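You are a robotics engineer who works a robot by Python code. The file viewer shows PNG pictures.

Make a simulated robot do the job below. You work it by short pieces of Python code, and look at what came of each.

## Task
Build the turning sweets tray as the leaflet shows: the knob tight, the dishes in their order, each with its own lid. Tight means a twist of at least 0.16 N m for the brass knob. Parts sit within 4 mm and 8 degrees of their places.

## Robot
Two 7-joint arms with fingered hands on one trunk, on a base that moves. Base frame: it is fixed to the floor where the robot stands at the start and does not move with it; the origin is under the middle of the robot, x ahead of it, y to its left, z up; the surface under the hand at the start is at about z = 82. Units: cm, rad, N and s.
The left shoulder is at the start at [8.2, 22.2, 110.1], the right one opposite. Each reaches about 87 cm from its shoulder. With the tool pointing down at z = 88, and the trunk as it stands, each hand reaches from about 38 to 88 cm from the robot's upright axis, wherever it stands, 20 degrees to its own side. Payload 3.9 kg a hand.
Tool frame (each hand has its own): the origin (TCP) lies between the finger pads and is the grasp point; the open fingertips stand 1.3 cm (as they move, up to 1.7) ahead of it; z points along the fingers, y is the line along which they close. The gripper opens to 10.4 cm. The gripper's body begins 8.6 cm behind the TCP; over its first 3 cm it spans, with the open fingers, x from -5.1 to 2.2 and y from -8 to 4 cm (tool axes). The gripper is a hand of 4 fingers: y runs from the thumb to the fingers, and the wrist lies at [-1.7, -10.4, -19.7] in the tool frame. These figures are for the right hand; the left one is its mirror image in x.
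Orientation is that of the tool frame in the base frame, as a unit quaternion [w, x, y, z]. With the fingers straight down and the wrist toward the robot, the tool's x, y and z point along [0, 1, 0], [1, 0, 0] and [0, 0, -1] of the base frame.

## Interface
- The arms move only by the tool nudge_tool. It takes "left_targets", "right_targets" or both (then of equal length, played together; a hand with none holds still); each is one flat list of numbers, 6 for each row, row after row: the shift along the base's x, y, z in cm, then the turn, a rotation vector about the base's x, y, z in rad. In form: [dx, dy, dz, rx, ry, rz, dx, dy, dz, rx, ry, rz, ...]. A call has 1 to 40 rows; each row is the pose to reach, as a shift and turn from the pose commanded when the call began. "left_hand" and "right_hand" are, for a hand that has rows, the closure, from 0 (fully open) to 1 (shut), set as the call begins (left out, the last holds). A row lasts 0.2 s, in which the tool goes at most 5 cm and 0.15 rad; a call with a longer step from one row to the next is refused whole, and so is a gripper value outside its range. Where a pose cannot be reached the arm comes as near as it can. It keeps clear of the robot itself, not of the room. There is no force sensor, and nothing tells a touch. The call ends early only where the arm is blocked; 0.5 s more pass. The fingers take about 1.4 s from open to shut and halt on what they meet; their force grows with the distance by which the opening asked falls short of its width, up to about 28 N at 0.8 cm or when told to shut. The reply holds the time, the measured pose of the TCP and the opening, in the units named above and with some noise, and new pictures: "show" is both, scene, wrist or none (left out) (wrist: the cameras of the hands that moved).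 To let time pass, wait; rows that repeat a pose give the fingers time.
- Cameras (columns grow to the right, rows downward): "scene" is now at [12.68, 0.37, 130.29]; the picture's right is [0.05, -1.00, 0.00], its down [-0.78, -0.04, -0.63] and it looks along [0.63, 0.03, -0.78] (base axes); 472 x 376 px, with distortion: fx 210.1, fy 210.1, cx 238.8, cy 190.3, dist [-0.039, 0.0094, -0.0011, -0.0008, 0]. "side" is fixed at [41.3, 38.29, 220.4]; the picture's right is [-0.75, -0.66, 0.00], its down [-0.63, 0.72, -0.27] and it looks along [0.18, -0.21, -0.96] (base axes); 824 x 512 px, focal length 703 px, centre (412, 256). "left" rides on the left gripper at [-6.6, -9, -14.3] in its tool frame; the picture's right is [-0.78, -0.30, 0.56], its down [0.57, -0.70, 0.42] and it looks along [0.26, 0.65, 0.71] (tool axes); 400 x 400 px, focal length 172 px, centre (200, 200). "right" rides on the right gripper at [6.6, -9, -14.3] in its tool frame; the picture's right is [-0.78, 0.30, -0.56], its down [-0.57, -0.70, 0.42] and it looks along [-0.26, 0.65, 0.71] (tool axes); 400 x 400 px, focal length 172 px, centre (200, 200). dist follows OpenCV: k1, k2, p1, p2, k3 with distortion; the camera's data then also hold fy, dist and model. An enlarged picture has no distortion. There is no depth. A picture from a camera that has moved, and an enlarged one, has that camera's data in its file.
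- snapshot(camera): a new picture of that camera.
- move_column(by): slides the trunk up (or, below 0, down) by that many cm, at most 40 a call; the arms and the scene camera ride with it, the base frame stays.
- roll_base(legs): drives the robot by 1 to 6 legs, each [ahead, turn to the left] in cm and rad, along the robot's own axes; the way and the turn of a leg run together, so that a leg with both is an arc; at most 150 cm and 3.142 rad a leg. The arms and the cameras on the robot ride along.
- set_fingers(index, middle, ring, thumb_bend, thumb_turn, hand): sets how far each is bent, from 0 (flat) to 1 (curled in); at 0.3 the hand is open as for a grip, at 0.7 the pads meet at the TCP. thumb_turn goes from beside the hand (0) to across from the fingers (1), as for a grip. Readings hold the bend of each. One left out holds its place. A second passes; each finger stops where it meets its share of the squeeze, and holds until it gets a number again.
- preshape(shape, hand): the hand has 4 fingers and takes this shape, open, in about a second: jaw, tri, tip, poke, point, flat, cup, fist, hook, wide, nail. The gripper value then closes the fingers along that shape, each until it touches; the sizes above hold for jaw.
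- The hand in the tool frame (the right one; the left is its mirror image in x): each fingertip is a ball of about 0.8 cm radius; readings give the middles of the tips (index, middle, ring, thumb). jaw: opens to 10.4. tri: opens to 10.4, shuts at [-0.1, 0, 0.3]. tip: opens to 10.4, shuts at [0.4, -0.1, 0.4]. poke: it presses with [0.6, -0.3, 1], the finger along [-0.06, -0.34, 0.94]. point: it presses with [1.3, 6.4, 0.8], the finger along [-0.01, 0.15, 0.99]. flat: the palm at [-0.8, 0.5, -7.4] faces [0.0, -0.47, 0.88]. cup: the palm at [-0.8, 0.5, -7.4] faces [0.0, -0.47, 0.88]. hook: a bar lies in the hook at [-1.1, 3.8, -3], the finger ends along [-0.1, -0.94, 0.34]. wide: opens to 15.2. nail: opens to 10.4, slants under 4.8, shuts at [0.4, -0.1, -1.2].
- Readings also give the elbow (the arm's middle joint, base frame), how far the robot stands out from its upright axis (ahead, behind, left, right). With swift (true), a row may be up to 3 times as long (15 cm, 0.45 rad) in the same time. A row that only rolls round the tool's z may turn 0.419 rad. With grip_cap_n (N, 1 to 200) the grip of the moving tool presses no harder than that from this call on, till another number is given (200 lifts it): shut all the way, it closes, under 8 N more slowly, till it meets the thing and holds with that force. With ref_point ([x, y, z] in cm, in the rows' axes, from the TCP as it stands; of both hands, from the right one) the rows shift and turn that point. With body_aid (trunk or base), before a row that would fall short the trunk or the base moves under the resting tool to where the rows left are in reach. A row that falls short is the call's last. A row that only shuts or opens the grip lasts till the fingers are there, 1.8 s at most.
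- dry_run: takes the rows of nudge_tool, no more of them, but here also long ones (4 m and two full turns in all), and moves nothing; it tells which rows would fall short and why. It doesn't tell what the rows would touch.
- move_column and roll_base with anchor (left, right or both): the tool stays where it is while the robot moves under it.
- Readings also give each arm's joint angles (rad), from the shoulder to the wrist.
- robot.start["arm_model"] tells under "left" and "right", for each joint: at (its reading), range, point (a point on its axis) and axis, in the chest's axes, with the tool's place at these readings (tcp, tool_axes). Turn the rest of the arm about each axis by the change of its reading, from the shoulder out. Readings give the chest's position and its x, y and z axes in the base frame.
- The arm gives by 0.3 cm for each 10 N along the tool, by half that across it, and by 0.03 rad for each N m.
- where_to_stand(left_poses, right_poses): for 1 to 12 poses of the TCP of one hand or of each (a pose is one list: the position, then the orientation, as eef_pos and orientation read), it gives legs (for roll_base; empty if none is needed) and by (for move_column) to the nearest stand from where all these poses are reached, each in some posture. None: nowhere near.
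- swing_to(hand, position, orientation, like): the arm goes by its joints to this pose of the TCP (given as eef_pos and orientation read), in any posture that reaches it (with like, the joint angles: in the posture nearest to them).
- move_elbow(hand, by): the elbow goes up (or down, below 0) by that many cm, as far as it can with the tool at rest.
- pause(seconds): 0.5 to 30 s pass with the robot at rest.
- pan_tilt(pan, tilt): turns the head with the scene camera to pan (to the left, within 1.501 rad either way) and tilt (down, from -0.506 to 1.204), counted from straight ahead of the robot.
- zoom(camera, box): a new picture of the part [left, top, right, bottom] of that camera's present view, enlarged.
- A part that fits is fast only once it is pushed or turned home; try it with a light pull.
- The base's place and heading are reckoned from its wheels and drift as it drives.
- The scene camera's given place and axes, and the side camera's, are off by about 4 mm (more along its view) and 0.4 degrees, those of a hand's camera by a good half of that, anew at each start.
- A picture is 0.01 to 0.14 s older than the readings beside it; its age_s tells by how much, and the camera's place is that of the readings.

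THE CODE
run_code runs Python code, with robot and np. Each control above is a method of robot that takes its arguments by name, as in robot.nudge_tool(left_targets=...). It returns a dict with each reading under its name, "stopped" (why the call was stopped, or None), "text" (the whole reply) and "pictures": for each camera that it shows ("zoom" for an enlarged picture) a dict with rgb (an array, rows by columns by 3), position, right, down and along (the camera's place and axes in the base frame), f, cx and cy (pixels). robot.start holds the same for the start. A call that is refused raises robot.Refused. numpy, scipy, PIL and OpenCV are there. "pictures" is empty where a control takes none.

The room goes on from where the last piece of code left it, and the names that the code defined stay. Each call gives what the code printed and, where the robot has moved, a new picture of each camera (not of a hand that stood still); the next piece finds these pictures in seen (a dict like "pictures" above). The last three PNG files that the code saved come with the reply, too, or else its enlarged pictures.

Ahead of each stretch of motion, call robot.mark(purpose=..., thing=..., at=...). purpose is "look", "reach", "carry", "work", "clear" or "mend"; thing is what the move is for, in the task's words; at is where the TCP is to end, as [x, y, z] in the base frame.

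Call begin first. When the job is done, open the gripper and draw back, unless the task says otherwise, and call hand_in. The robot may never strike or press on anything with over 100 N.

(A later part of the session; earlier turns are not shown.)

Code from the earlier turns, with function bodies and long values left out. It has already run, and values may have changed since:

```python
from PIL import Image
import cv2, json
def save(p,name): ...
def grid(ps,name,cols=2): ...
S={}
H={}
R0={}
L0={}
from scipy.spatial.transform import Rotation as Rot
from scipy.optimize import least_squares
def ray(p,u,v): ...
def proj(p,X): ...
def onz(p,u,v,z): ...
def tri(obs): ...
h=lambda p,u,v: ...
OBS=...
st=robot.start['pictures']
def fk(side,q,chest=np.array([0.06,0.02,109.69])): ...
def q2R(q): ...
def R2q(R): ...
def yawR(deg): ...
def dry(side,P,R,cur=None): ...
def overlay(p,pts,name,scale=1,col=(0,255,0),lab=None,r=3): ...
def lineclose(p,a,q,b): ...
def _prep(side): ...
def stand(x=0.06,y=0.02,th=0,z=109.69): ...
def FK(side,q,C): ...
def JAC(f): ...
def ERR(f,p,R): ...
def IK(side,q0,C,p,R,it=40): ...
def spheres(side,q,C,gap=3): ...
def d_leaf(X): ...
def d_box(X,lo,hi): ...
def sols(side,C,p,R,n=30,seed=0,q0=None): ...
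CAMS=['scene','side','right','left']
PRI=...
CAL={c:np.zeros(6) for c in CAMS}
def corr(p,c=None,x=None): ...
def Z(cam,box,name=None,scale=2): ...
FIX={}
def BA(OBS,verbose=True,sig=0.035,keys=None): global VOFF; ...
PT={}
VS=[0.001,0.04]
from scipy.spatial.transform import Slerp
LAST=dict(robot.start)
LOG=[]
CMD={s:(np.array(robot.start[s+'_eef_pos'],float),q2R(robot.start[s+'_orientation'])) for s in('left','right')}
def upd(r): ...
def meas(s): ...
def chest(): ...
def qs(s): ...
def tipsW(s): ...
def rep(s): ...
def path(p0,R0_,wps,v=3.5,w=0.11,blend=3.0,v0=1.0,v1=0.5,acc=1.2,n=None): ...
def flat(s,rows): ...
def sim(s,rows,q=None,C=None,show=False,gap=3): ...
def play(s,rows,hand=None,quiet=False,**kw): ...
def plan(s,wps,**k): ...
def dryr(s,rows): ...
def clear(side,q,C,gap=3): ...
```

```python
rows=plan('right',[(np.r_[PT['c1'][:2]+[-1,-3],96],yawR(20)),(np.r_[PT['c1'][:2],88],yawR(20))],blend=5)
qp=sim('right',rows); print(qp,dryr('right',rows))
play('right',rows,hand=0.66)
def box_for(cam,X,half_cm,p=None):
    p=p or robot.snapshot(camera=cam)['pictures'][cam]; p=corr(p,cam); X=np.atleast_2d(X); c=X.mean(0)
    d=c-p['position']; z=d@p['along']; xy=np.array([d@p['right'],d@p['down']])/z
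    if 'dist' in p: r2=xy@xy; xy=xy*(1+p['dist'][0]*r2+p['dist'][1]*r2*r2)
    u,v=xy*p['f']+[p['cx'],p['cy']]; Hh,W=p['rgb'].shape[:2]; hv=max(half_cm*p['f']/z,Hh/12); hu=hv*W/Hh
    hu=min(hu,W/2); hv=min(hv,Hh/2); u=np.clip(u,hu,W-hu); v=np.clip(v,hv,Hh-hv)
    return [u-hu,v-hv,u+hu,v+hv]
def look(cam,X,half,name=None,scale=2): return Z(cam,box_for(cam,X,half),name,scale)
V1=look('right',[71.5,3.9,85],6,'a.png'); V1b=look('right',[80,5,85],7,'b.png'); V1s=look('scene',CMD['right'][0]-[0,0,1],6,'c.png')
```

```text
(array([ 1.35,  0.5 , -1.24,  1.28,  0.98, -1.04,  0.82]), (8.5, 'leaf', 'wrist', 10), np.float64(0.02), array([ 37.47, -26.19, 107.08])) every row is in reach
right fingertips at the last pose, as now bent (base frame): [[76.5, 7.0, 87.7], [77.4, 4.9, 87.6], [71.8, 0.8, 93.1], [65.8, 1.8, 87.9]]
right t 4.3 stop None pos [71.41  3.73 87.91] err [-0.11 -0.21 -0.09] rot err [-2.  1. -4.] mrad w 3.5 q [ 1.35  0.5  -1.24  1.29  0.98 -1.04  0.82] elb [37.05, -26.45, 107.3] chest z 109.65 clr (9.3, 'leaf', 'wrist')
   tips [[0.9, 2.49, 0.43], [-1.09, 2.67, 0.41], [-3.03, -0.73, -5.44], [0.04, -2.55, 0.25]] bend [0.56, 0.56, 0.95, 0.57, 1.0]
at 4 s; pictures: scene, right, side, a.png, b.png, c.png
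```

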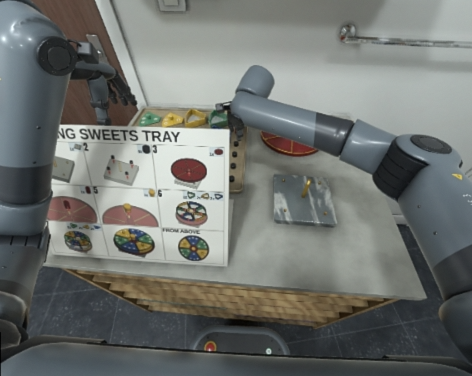

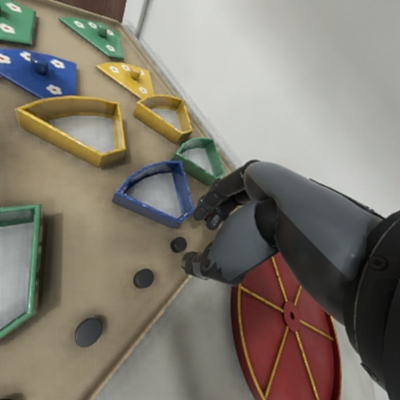

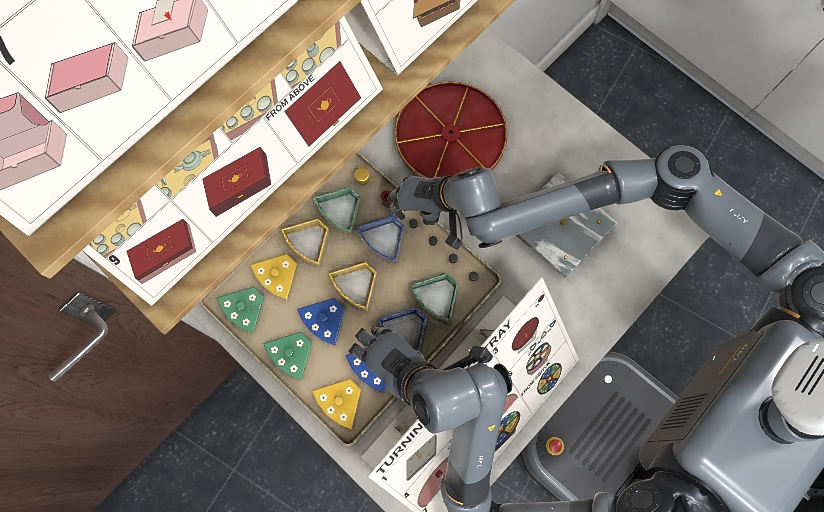

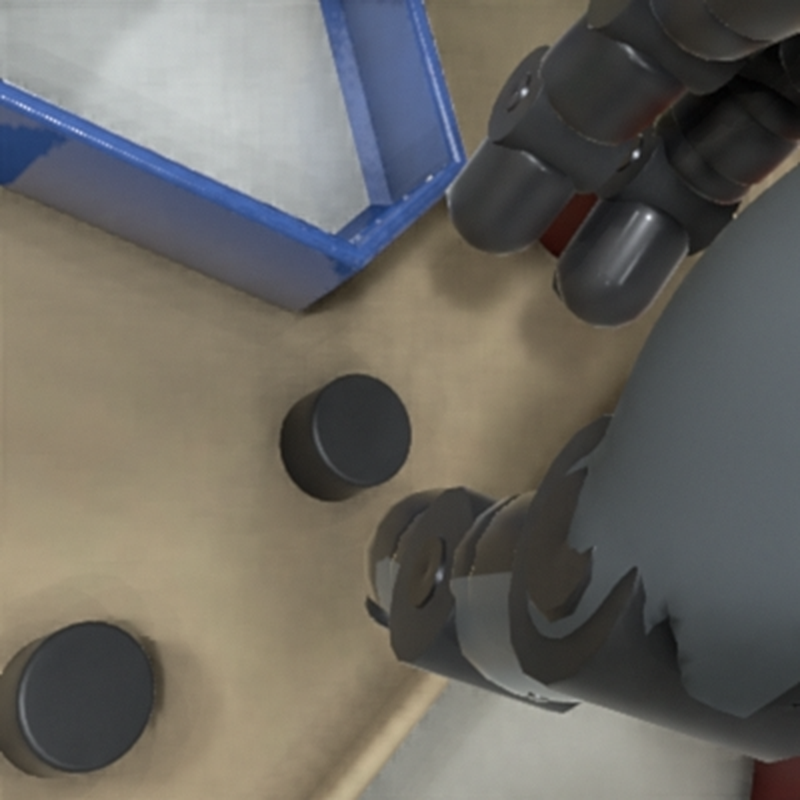

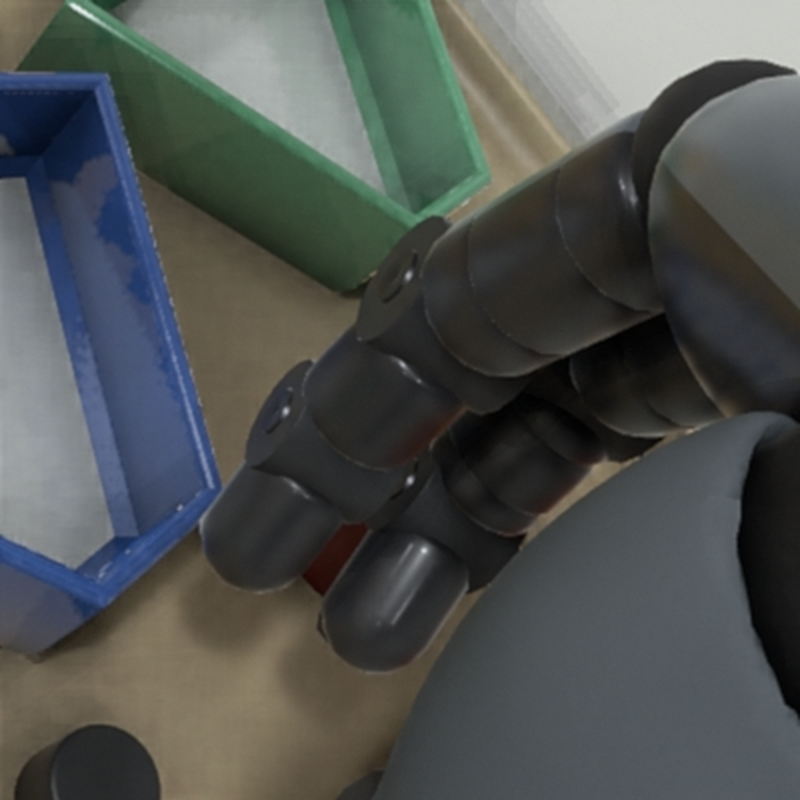

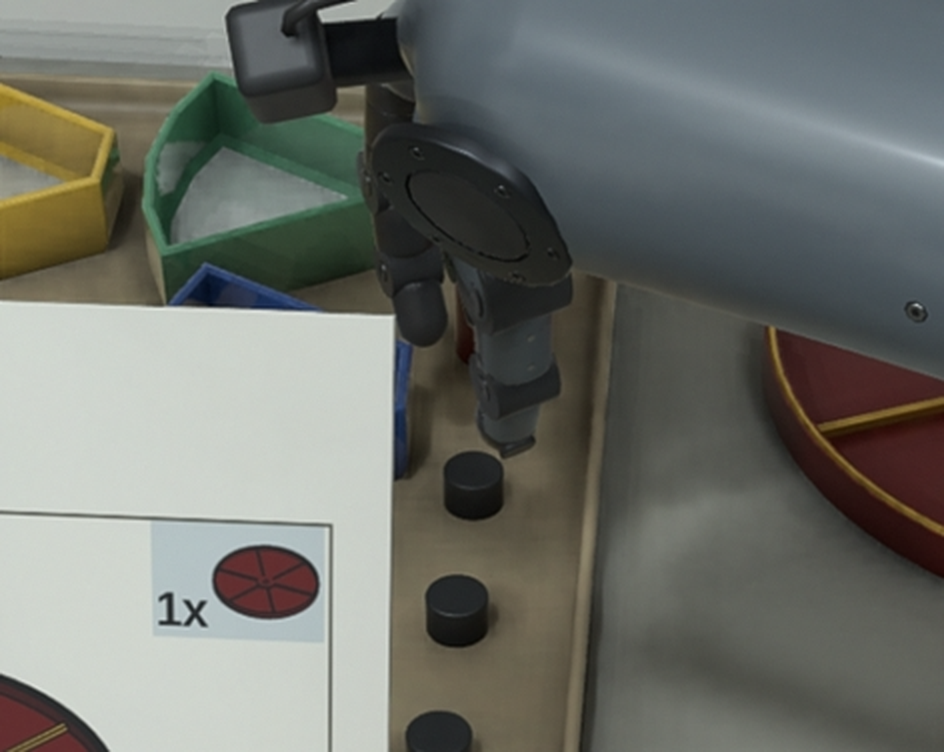

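```python
V1c=look('right',[58,7,84],5.5,'a.png'); V1d=look('right',PT['hub'],6,'b.png'); V1e=look('side',CMD['right'][0]+[0,0,-1],7,'c.png',1)
print(V1['f'],proj(corr(V1),tipsW('right'))*2,proj(corr(V1s),tipsW('right'))*2,proj(corr(V1e),tipsW('right')))
print(proj(corr(V1),PT['c1'])*2,proj(corr(V1),PT['c2'])*2)
p,R=meas('right'); print(R.inv().apply(V1['position']-p),R.inv().apply(V1['along']),R.inv().apply(V1['right']))
p,R=np.array(robot.start['right_eef_pos']),q2R(robot.start['right_orientation']); print(R.inv().apply(st['right']['position']-p),R.inv().apply(st['right']['along']))
```

```text
668.3 [[497.76 192.98]
 [604.68 256.04]
 [991.89 415.8 ]
 [436.44 533.69]] [[423.59 320.66]
 [488.17 304.23]
 [594.84 174.61]
 [504.19 414.56]] [[339.2  246.99]
 [356.01 192.58]
 [473.32 113.97]
 [489.37 274.3 ]]
[358.52 418.94] [ 83.35 682.79]
[  6.63  -9.16 -14.4 ] [-0.26  0.65  0.71] [-0.78  0.3  -0.56]
[  6.48  -9.19 -14.43] [-0.26  0.65  0.71]
at 4 s; pictures: a.png, b.png, c.png
```

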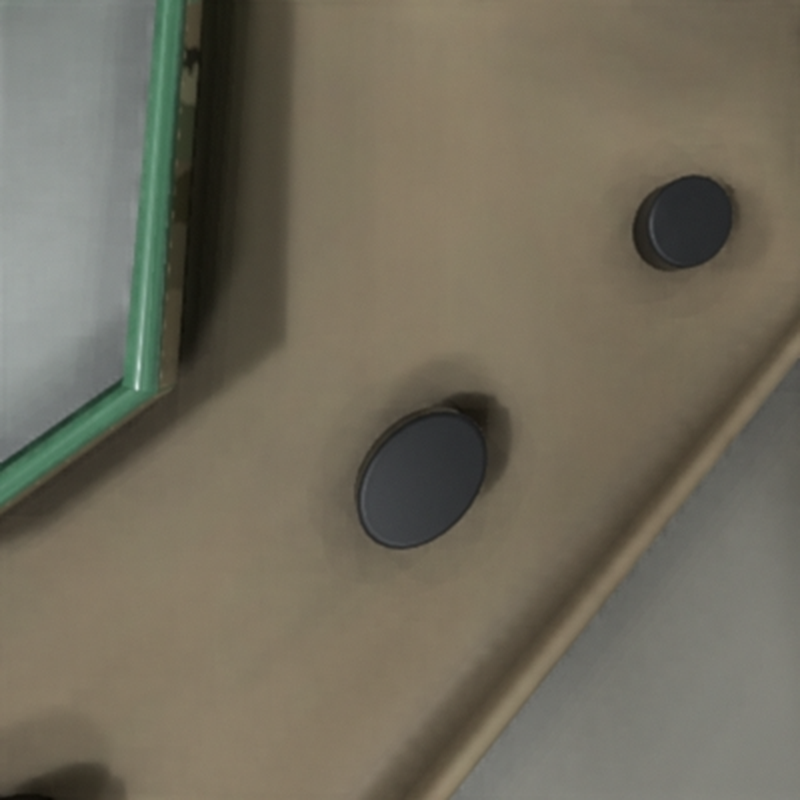

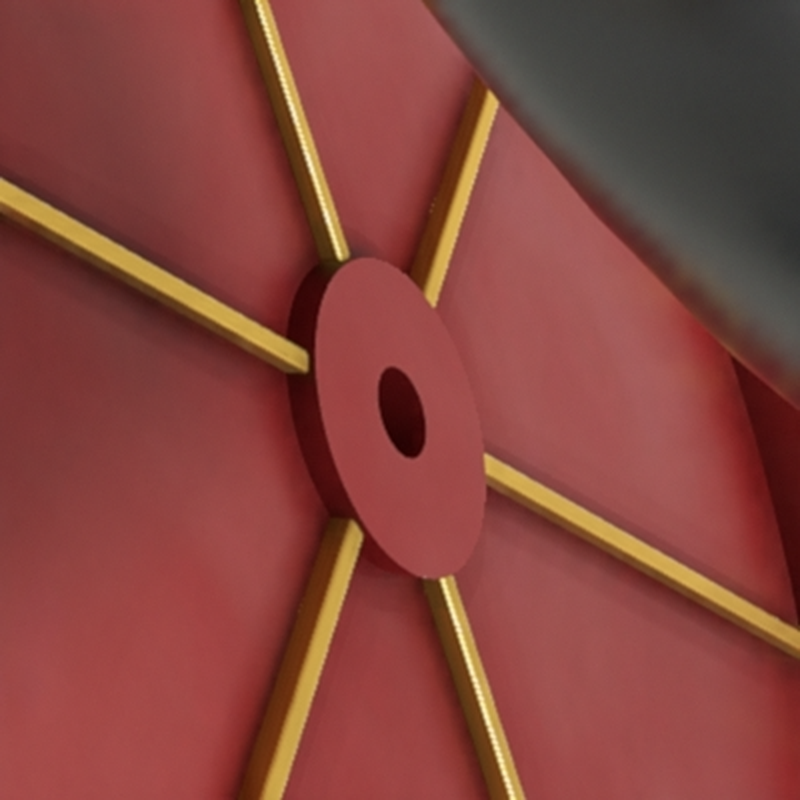

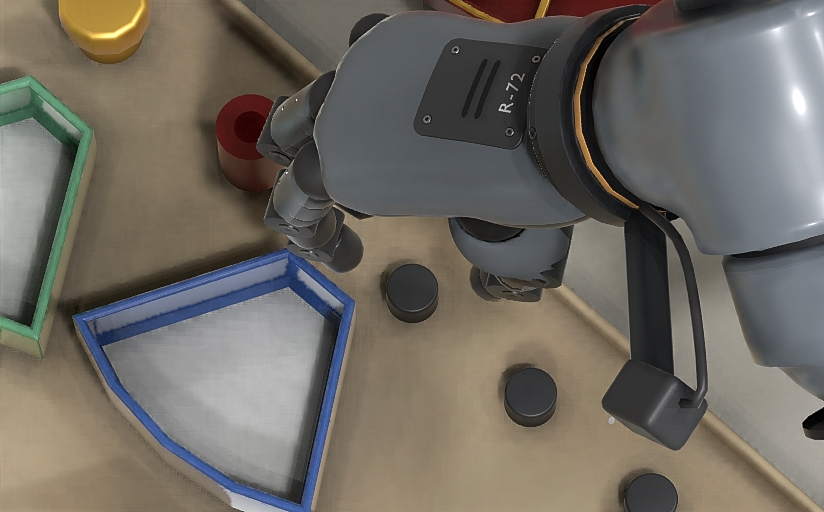

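```python
OBS['c1']+= [h(V1,362.5,430.5),(V1e,412.5,288)]; OBS['c2']+=[h(V1,87,696.5),h(V1c,690.5,221.5),(V1e,531,392)]; OBS['c3']+=[h(V1c,422.5,480)]
OBS['hub']+=[h(V1d,402,412.5)]
T=tipsW('right')
OBS['ti1']=[h(V1,501,201),h(V1s,421,320),(V1e,340,249)]; FIX['ti1']=(T[0],0.1)
OBS['tm1']=[h(V1,611,272)]; FIX['tm1']=(T[1],0.1)
BA(OBS,keys=['c1','c2','c3','c4','sp','pFL','pFR','pNL','pNR','ti1','tm1','hub','slv','knob']); print(T)
def circ(c,r,n=48,R=None):
    a=np.linspace(0,2*np.pi,n+1); L=np.c_[r*np.cos(a),r*np.sin(a),0*a]
    return np.asarray(c)+(L if R is None else R.apply(L))
def draw(p,lines,name=None,scale=2,cols=None,raw=False):
    q=p if raw else corr(p)
    im=np.ascontiguousarray(np.array(Image.fromarray(p['rgb']).resize((p['rgb'].shape[1]*scale,p['rgb'].shape[0]*scale),Image.LANCZOS)))
    for i,Ln in enumerate(lines):
        uv=proj(q,np.atleast_2d(Ln))*scale-0.5; col=cols[i] if cols else (0,255,0)
        if len(uv)==1: cv2.circle(im,tuple(int(x) for x in np.round(uv[0]*16)),32,col,1,cv2.LINE_AA,4)
        else: cv2.polylines(im,[np.round(uv*16).astype(np.int32)],False,col,1,cv2.LINE_AA,4)
    if name: Image.fromarray(im).save(name)
    return im
def ball(p,c,r=0.8):
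    d=np.asarray(c)-corr(p)['position']; d/=np.linalg.norm(d); return circ(c,r,R=Rot.align_vectors([d],[[0,0,1]])[0])
for V,n,s in((V1,'a.png',2),(V1s,'b.png',2)):
    draw(V,[circ(PT[c]-[0,0,dz],0.9) for c in('c1','c2') for dz in(0,1.2)]+[ball(V,t) for t in T[[0,1,3]]],n,s)
```

```text
pFL [ 53.88 -10.91  85.  ] +- [0.09 0.08 0.13] res [0.   0.01 0.01]
pFR [ 53.36 -21.26  85.07] +- [0.09 0.1  0.14] res [0.04 0.02 0.04]
pNL [ 43.48 -10.41  85.  ] +- [0.09 0.09 0.13] res [0.01 0.01 0.02]
pNR [ 42.97 -20.79  85.03] +- [0.09 0.1  0.14] res [0.01 0.01 0.01]
sp [ 48.44 -15.85  91.07] +- [0.09 0.09 0.13] res [0.01 0.   0.01]
knob [86.02  3.46 85.64] +- [0.11 0.08 0.12] res [0.04 0.06 0.07 0.03]
slv [79.08  3.69 85.76] +- [0.1  0.07 0.12] res [0.02 0.02 0.01 0.03]
c1 [71.56  3.91 83.67] +- [0.09 0.07 0.12] res [0.05 0.02 0.02 0.02 0.02 0.02]
c2 [66.06  4.08 83.69] +- [0.08 0.07 0.12] res [0.02 0.   0.01 0.02 0.01 0.   0.01]
c3 [60.58  4.24 83.72] +- [0.08 0.07 0.12] res [0.04 0.02 0.03 0.01 0.03]
c4 [55.1   4.36 83.63] +- [0.08 0.07 0.13] res [0.01 0.01 0.01]
hub [ 78.91 -16.71  83.27] +- [0.11 0.09 0.12] res [0.01 0.02 0.02 0.01]
ti1 [73.43  5.45 87.51] +- [0.08 0.07 0.08] res [0.01 0.   0.01]
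tm1 [74.27  3.53 87.49] +- [0.08 0.07 0.09] res [0.01]
scene [-0.11  0.12  0.03] [ 0.07 -0.26 -0.01]
side [ 0.01 -0.16  0.1 ] [-0.    0.12 -0.27]
right [ 0.07 -0.1   0.14] [-0.17 -0.17  0.18]
left [-0.11  0.18 -0.14] [ 0.19 -0.12  0.02]
[[73.45  5.42 87.47]
 [74.29  3.61 87.5 ]
 [71.76  0.64 93.35]
 [69.    2.9  87.66]]
at 4 s; pictures: a.png, b.png
```

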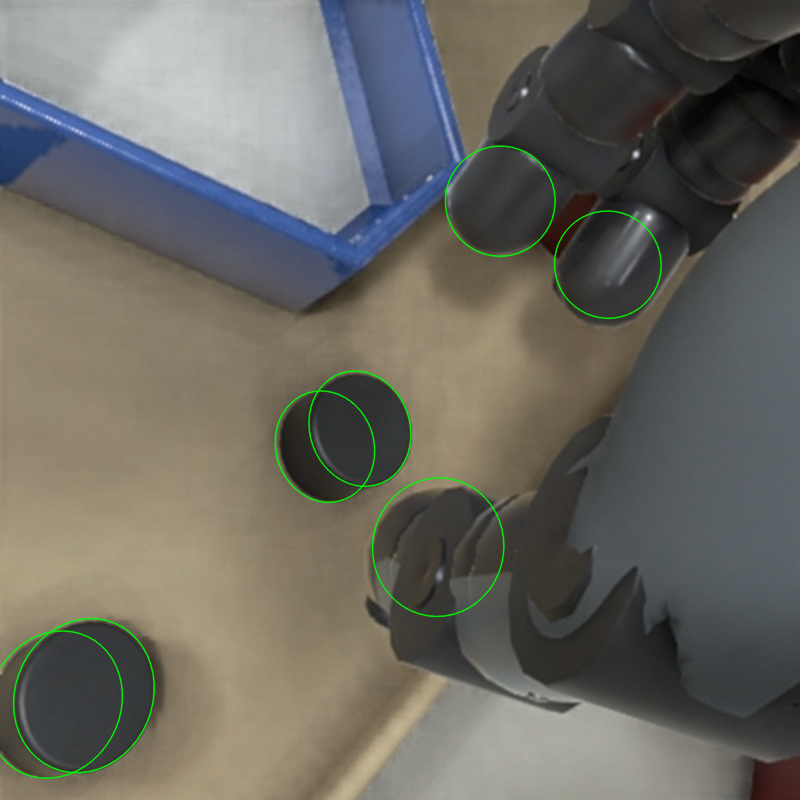

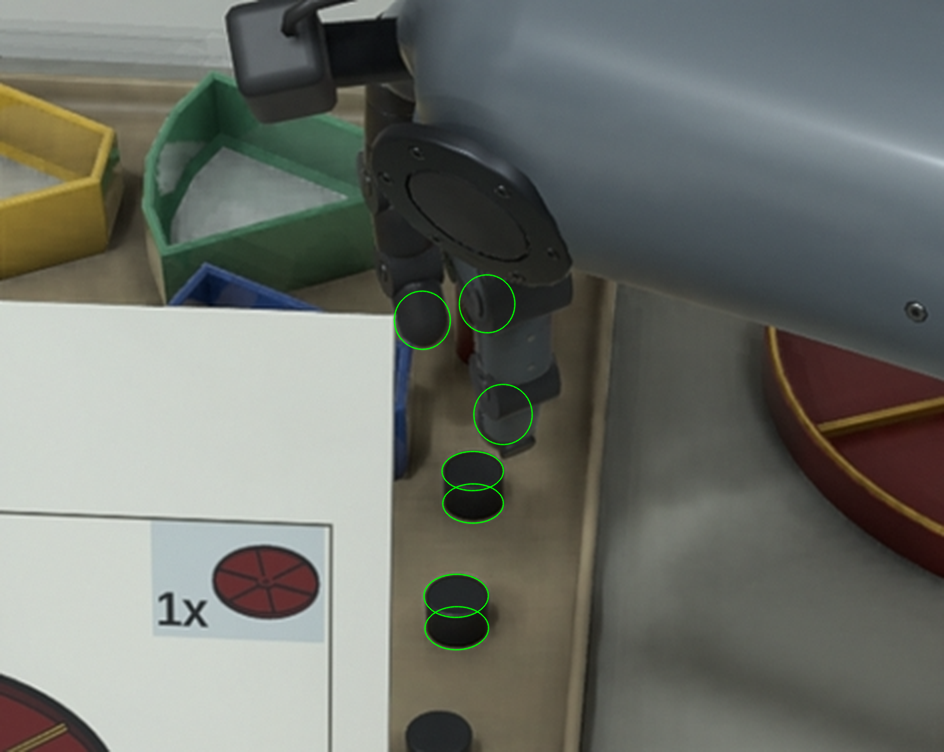

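```python
def tool(yaw,pitch=0,roll=0): return yawR(yaw)*Rot.from_euler('xy',[pitch,roll],degrees=True)
Rg=tool(20,-2.5); print(Rg.apply([[0,1.4,.42],[0,-1.7,.27]]))
GC=np.array([-0.07,0.12,0.13])   # cap top centre in tool frame
tgt=PT['c1']-Rg.apply(GC); bias=CMD['right'][0]-meas('right')[0]; print(tgt,bias)
rows=plan('right',[(tgt+bias*0.8,Rg)],v=1.5)
play('right',rows)
V2=look('right',PT['c1'],4); V2s=look('scene',PT['c1'],4); T=tipsW('right'); print(T)
for V,n in((V2,'a.png'),(V2s,'b.png')): draw(V,[circ(PT['c1']-[0,0,dz],0.9) for dz in(0,1.15)]+[ball(V,t) for t in T[[0,1,3]]],n)
p,R=meas('right'); print(R.inv().apply(V2['position']-p))
```

```text
[[ 1.33  0.48 -0.36]
 [-1.58 -0.58 -0.34]]
[71.42  3.93 83.79] [0.11 0.21 0.09]
right t 5.6 stop None pos [71.62  4.09 86.21] err [ 0.11 -0.01  2.35] rot err [ 24. -35.  -3.] mrad w 3.58 q [ 1.28  0.51 -1.25  1.31  0.84 -0.95  0.9 ] elb [36.56, -26.95, 105.03] chest z 109.7 clr (9.7, 'leaf', 'wrist')
   tips [[0.91, 2.39, 0.15], [-1.09, 2.67, 0.41], [-3.03, -0.73, -5.44], [0.04, -2.55, 0.25]] bend [0.6, 0.56, 0.95, 0.57, 1.0]
[[73.56  5.76 86.27]
 [74.52  3.98 86.02]
 [71.55  0.78 91.53]
 [69.23  3.28 85.74]]
[  6.55  -9.08 -14.34]
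at 6 s; pictures: scene, right, left, side, a.png, b.png
```

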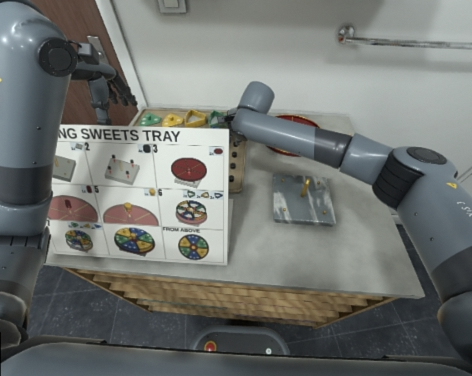

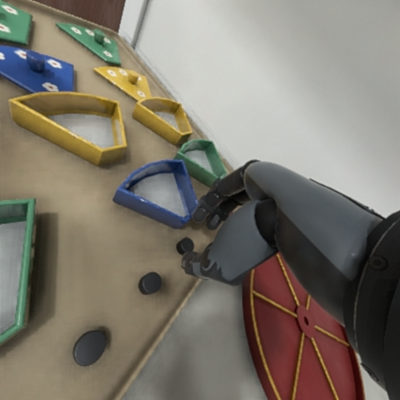

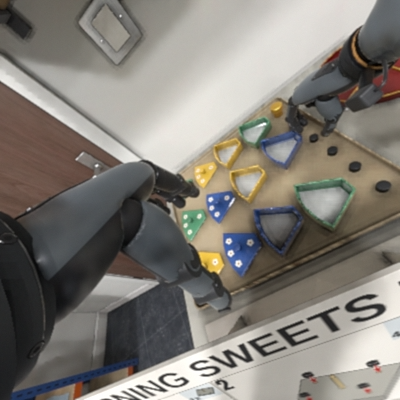

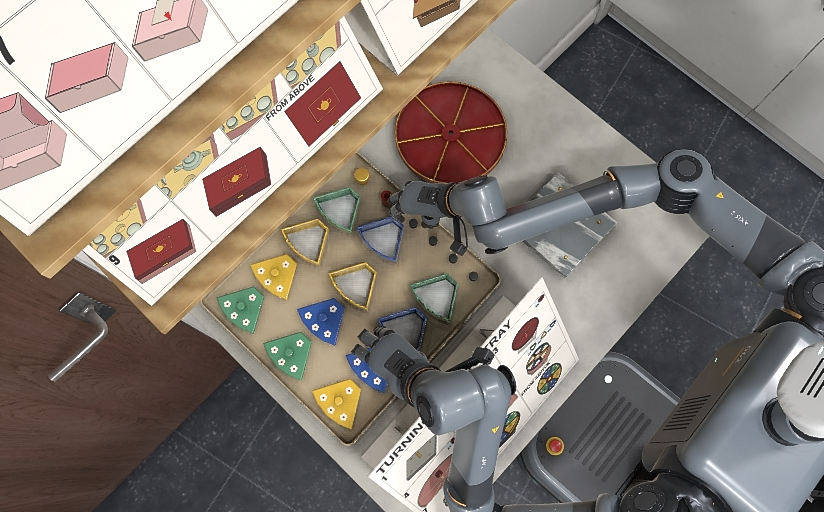

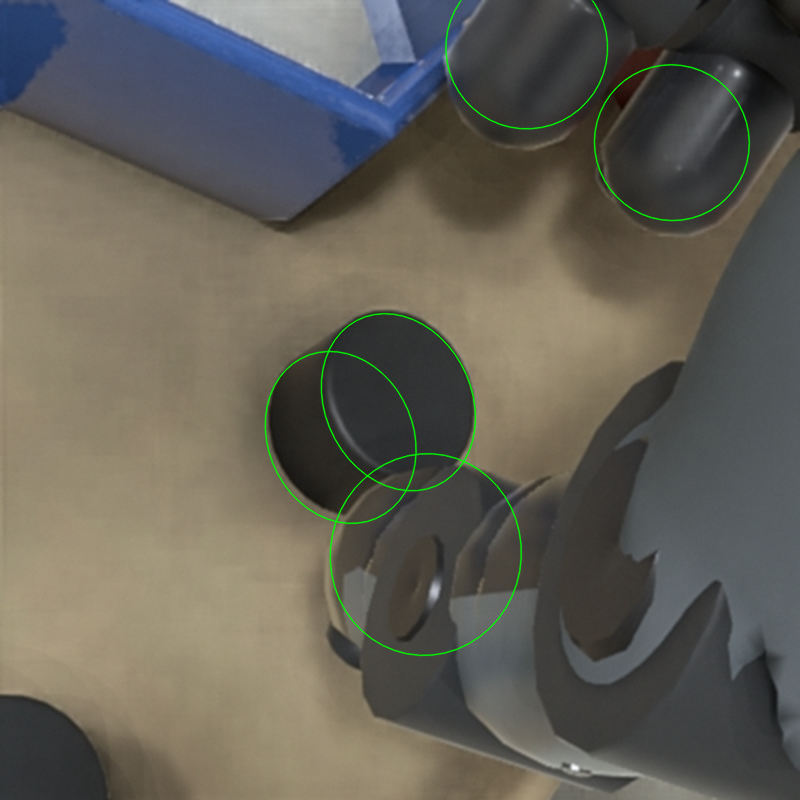

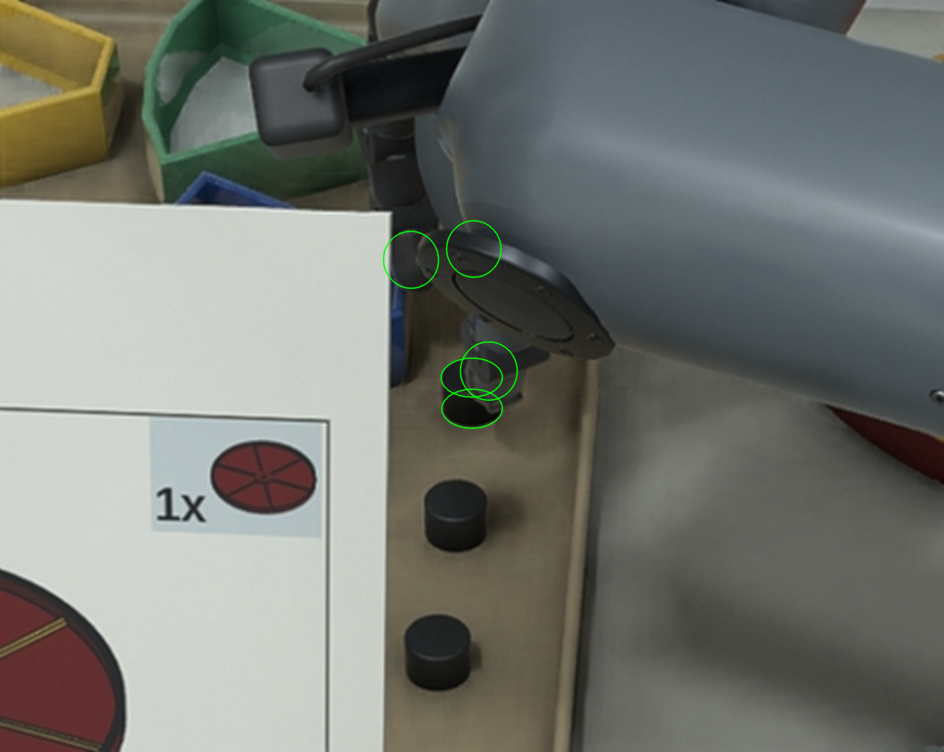

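```python
print(LAST['text'])
a=look('left',[73,4,88],8,'a.png'); b=look('side',[73,4,88],8,'b.png',1); c=look('right',[75,6,88],6,'c.png')
```

```text
time: 5.6
left_eef_pos: [52.94, 28.68, 105.14]
left_orientation: [0.001, 0.707, 0.707, 0.001]
left_width: 10.36
left_shape: jaw
left_bend: [0.3, 0.3, 0.3, 0.3, 0.98]
left_fingertips: [[-1.21, 5.84, 0.35], [1.04, 5.99, 0.44], [3.54, 5.98, -0.07], [0.07, -5.92, 0.1]]
left_joint angles: [0.621, 0.78, 0.045, 2.187, 0.813, -2.007, 0.572]
left_elbow: [25.52, 40.56, 95.63]
right_eef_pos: [71.62, 4.09, 86.21]
right_orientation: [0.02, 0.574, 0.817, 0.038]
right_width: 3.58
right_shape: tri
right_bend: [0.6, 0.56, 0.95, 0.57, 1.0]
right_fingertips: [[0.91, 2.39, 0.15], [-1.09, 2.67, 0.41], [-3.03, -0.73, -5.44], [0.04, -2.55, 0.25]]
right_joint angles: [1.283, 0.506, -1.253, 1.314, 0.841, -0.946, 0.899]
right_elbow: [36.56, -26.95, 105.03]
right joints allow a turn about the tool's z of: [1.222, -1.047]
trunk travel left (down, up): [-55.0, 39.0]
robot x, y, heading: [-0.28, 0.13, -0.002]
stands out: [78.1, 23.5, 48.4, 33.8]
chest position: [-0.39, -0.06, 109.7]
chest axes: [[1.0, -0.0009, 0.0046], [0.0009, 1.0, 0.001], [-0.0047, -0.001, 1.0]]
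head pan, tilt: [0.047, 0.894]
at 6 s; pictures: a.png, b.png, c.png
```

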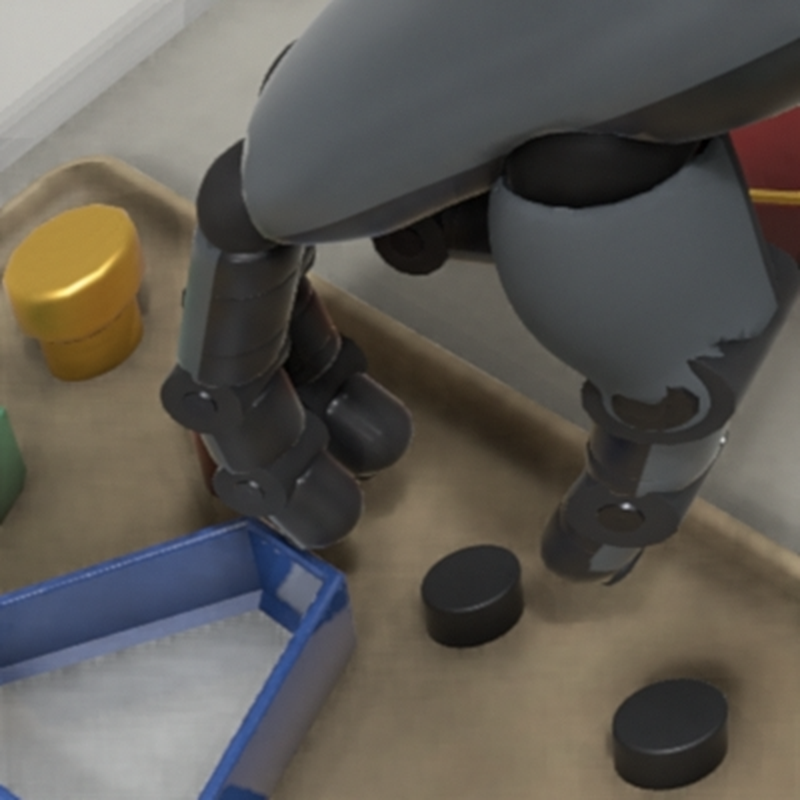

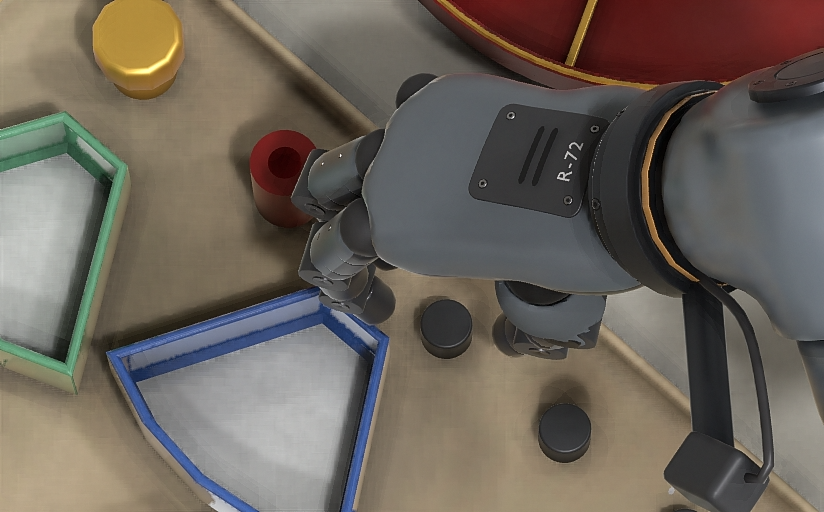

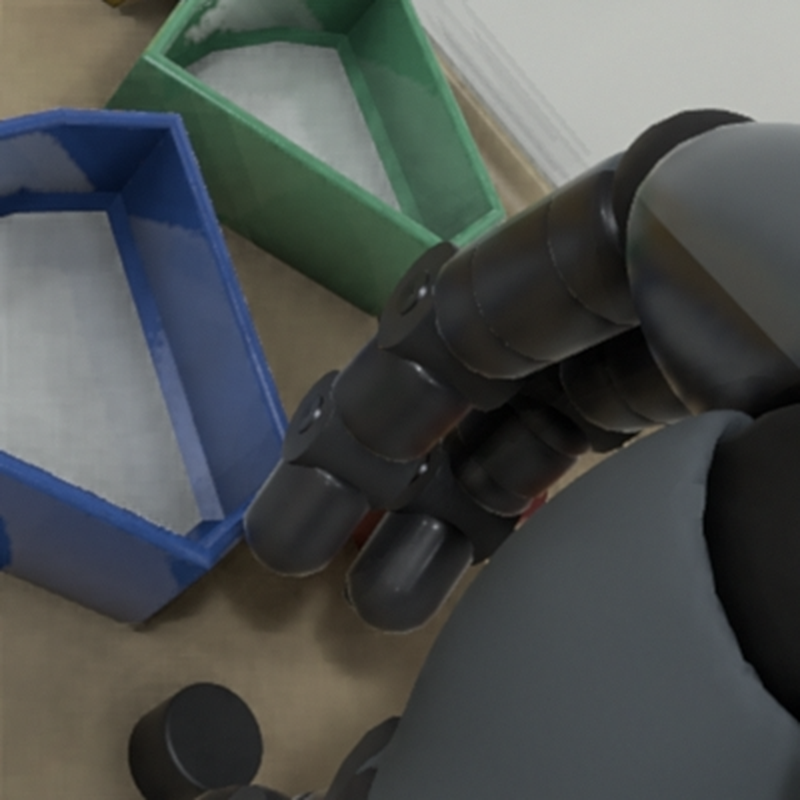

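```python
def ctri(obs): return tri([(corr(p),u,v) for p,u,v in obs])
print('far corner before',*ctri([h(V1,466,160),(V1e,290,250),(S['small'],314,254)]))
print('near corner before',*ctri([h(V1,358,268),(V1e,356,301),(S['small'],351,290)]))
print('far corner now',*ctri([h(a,248,520),(b,321,289)]))
print('near corner now',*ctri([h(a,346,574),(b,390,336),h(c,208,567)]))
print('index now',*ctri([h(a,320,508),(b,372,302),h(c,297,522)]))
print('sleeve',*ctri([(b,286,161),(S['small'],271,130),h(H['small'],453,201)]))
print(a['position'],a['age_s'],b['age_s'],c['age_s'])
d=look('side',[73,6,86],3,'a.png',1); e=look('left',[73,6,86],3,'b.png'); f_=look('scene',[73,6,86],3,'c.png')
```

```text
far corner before [73.52  6.82 87.07] [0.67 1.23 1.64]
near corner before [70.67  6.84 87.17] [0.81 1.24 1.82]
far corner now [75.17  6.25 85.42] [0.01 0.01]
near corner now [72.32  5.99 85.34] [0.03 0.04 0.02]
index now [73.36  5.67 86.32] [0.04 0.02 0.04]
sleeve [79.05  3.68 85.78] [0.02 0.02 0.02]
[ 43.85  22.04 119.74] 0.017 0.059 0.048
at 6 s; pictures: a.png, b.png, c.png
```

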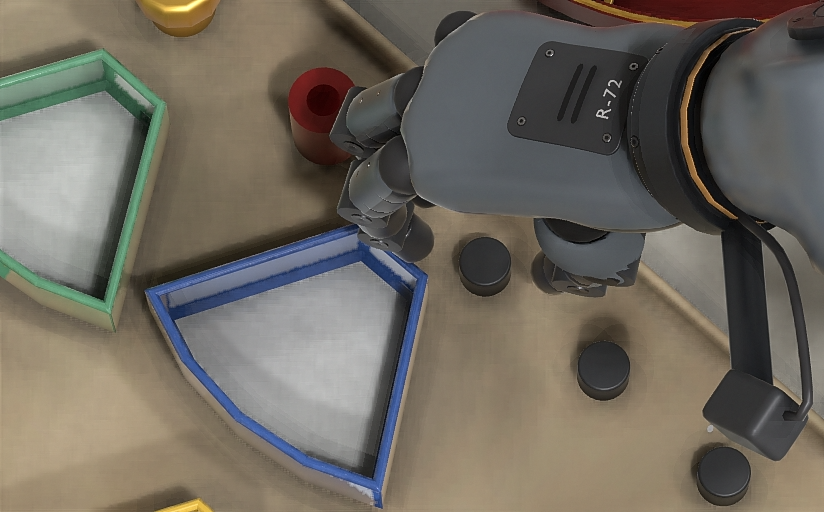

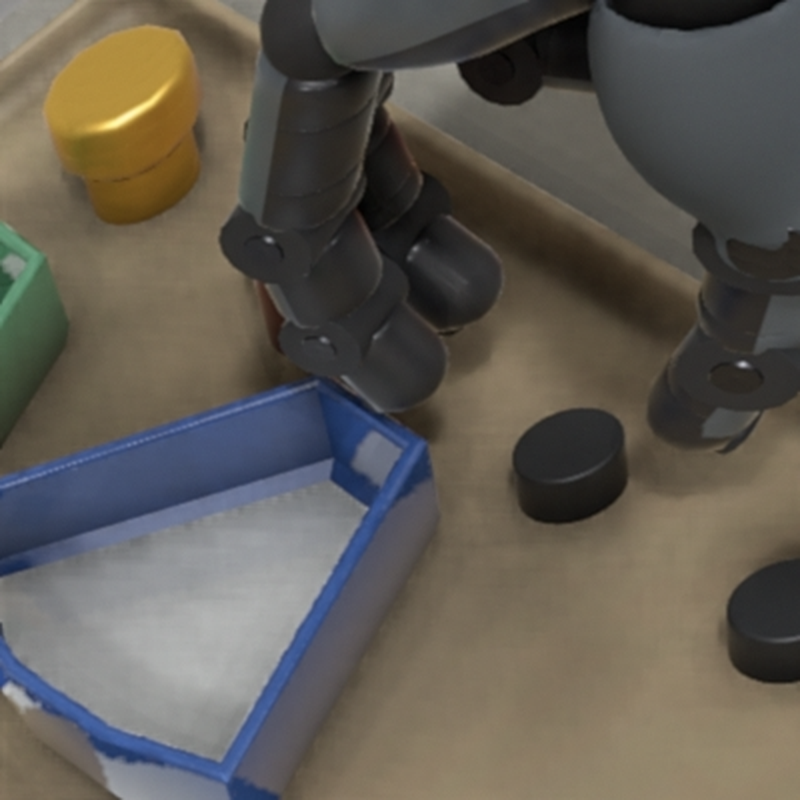

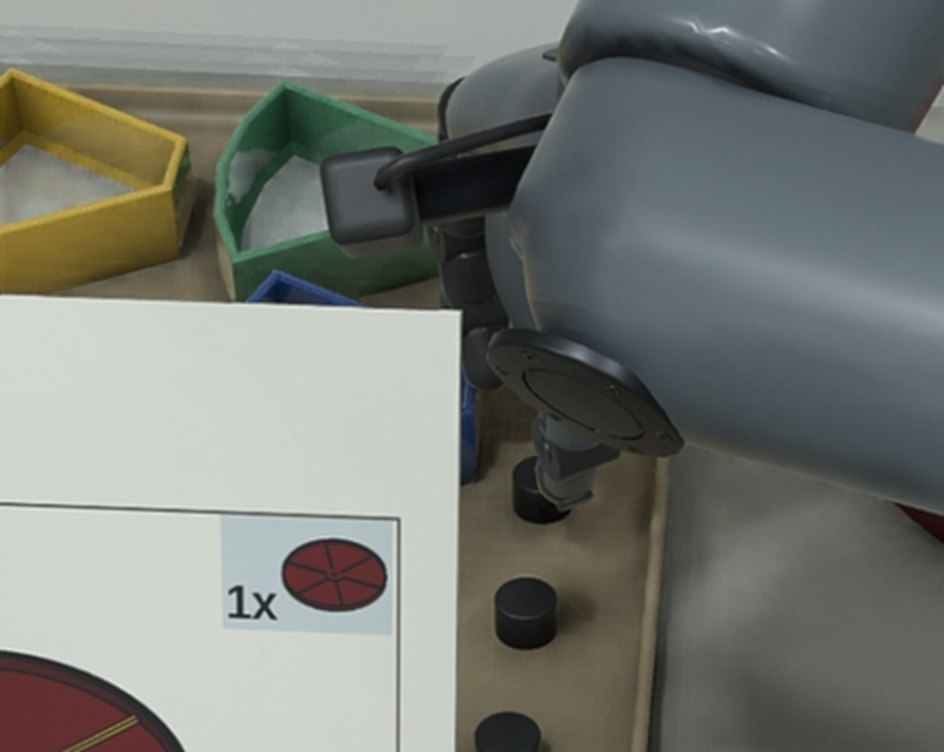

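```python
p,R=meas('right')
for n,o in (('DIP',[h(e,320,345),h(c,312,412)]),('PIP',[h(e,263,250),h(c,415,292)]),('thumbDIP',[h(e,738,376),h(V2,418,587)])):
    X,er=ctri(o); print(n,R.inv().apply(X-p),er)
Rg=tool(-20,-2.5); tgt=PT['c1']-Rg.apply(GC)
robot.mark(purpose='mend',thing='first black cap',at=[71.5,4.0,87.5])
rows=plan('right',[(CMD['right'][0]+[0,0,3.8],CMD['right'][1]),(np.r_[tgt[:2]+[.09,.15],87.7],Rg)],blend=1.0,v=3,w=0.13)
print(len(rows),sim('right',rows+[(tgt,Rg)]))
play('right',rows)
V3=look('right',[73,4,85],6); T=tipsW('right')
draw(V3,[circ(PT['c1']-[0,0,dz],0.9) for dz in(0,1.15)]+[ball(V3,t) for t in T[[0,1,3]]],'a.png')
V3e=look('side',[73,6,85],8,'b.png',1)
p,R=meas('right'); print(R.inv().apply(V3['position']-p))
```

```text
DIP [ 1.72  3.13 -1.03] [0.03 0.03]
PIP [ 1.88  3.91 -3.35] [0.02 0.02]
thumbDIP [ 0.94 -3.68 -1.76] [0. 0.]
10 (array([ 1.34,  0.26, -1.32,  1.07,  0.7 , -1.35,  1.54]), (5.9, 'leaf', 'fore', 9), np.float64(0.01), array([ 36.78, -19.72, 104.65]))
right t 7.8 stop None pos [71.47  4.18 87.65] err [-0.09  0.01 -0.05] rot err [1. 2. 6.] mrad w 3.51 q [ 1.39  0.31 -1.29  1.15  0.74 -1.42  1.52] elb [37.69, -20.58, 106.52] chest z 109.58 clr (6.1, 'leaf', 'fore')
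   tips [[0.92, 2.62, 0.5], [-1.09, 2.67, 0.41], [-3.03, -0.73, -5.44], [0.04, -2.55, 0.25]] bend [0.56, 0.56, 0.95, 0.56, 1.0]
[  6.49  -9.07 -14.44]
at 8 s; pictures: scene, right, left, side, a.png, b.png
```

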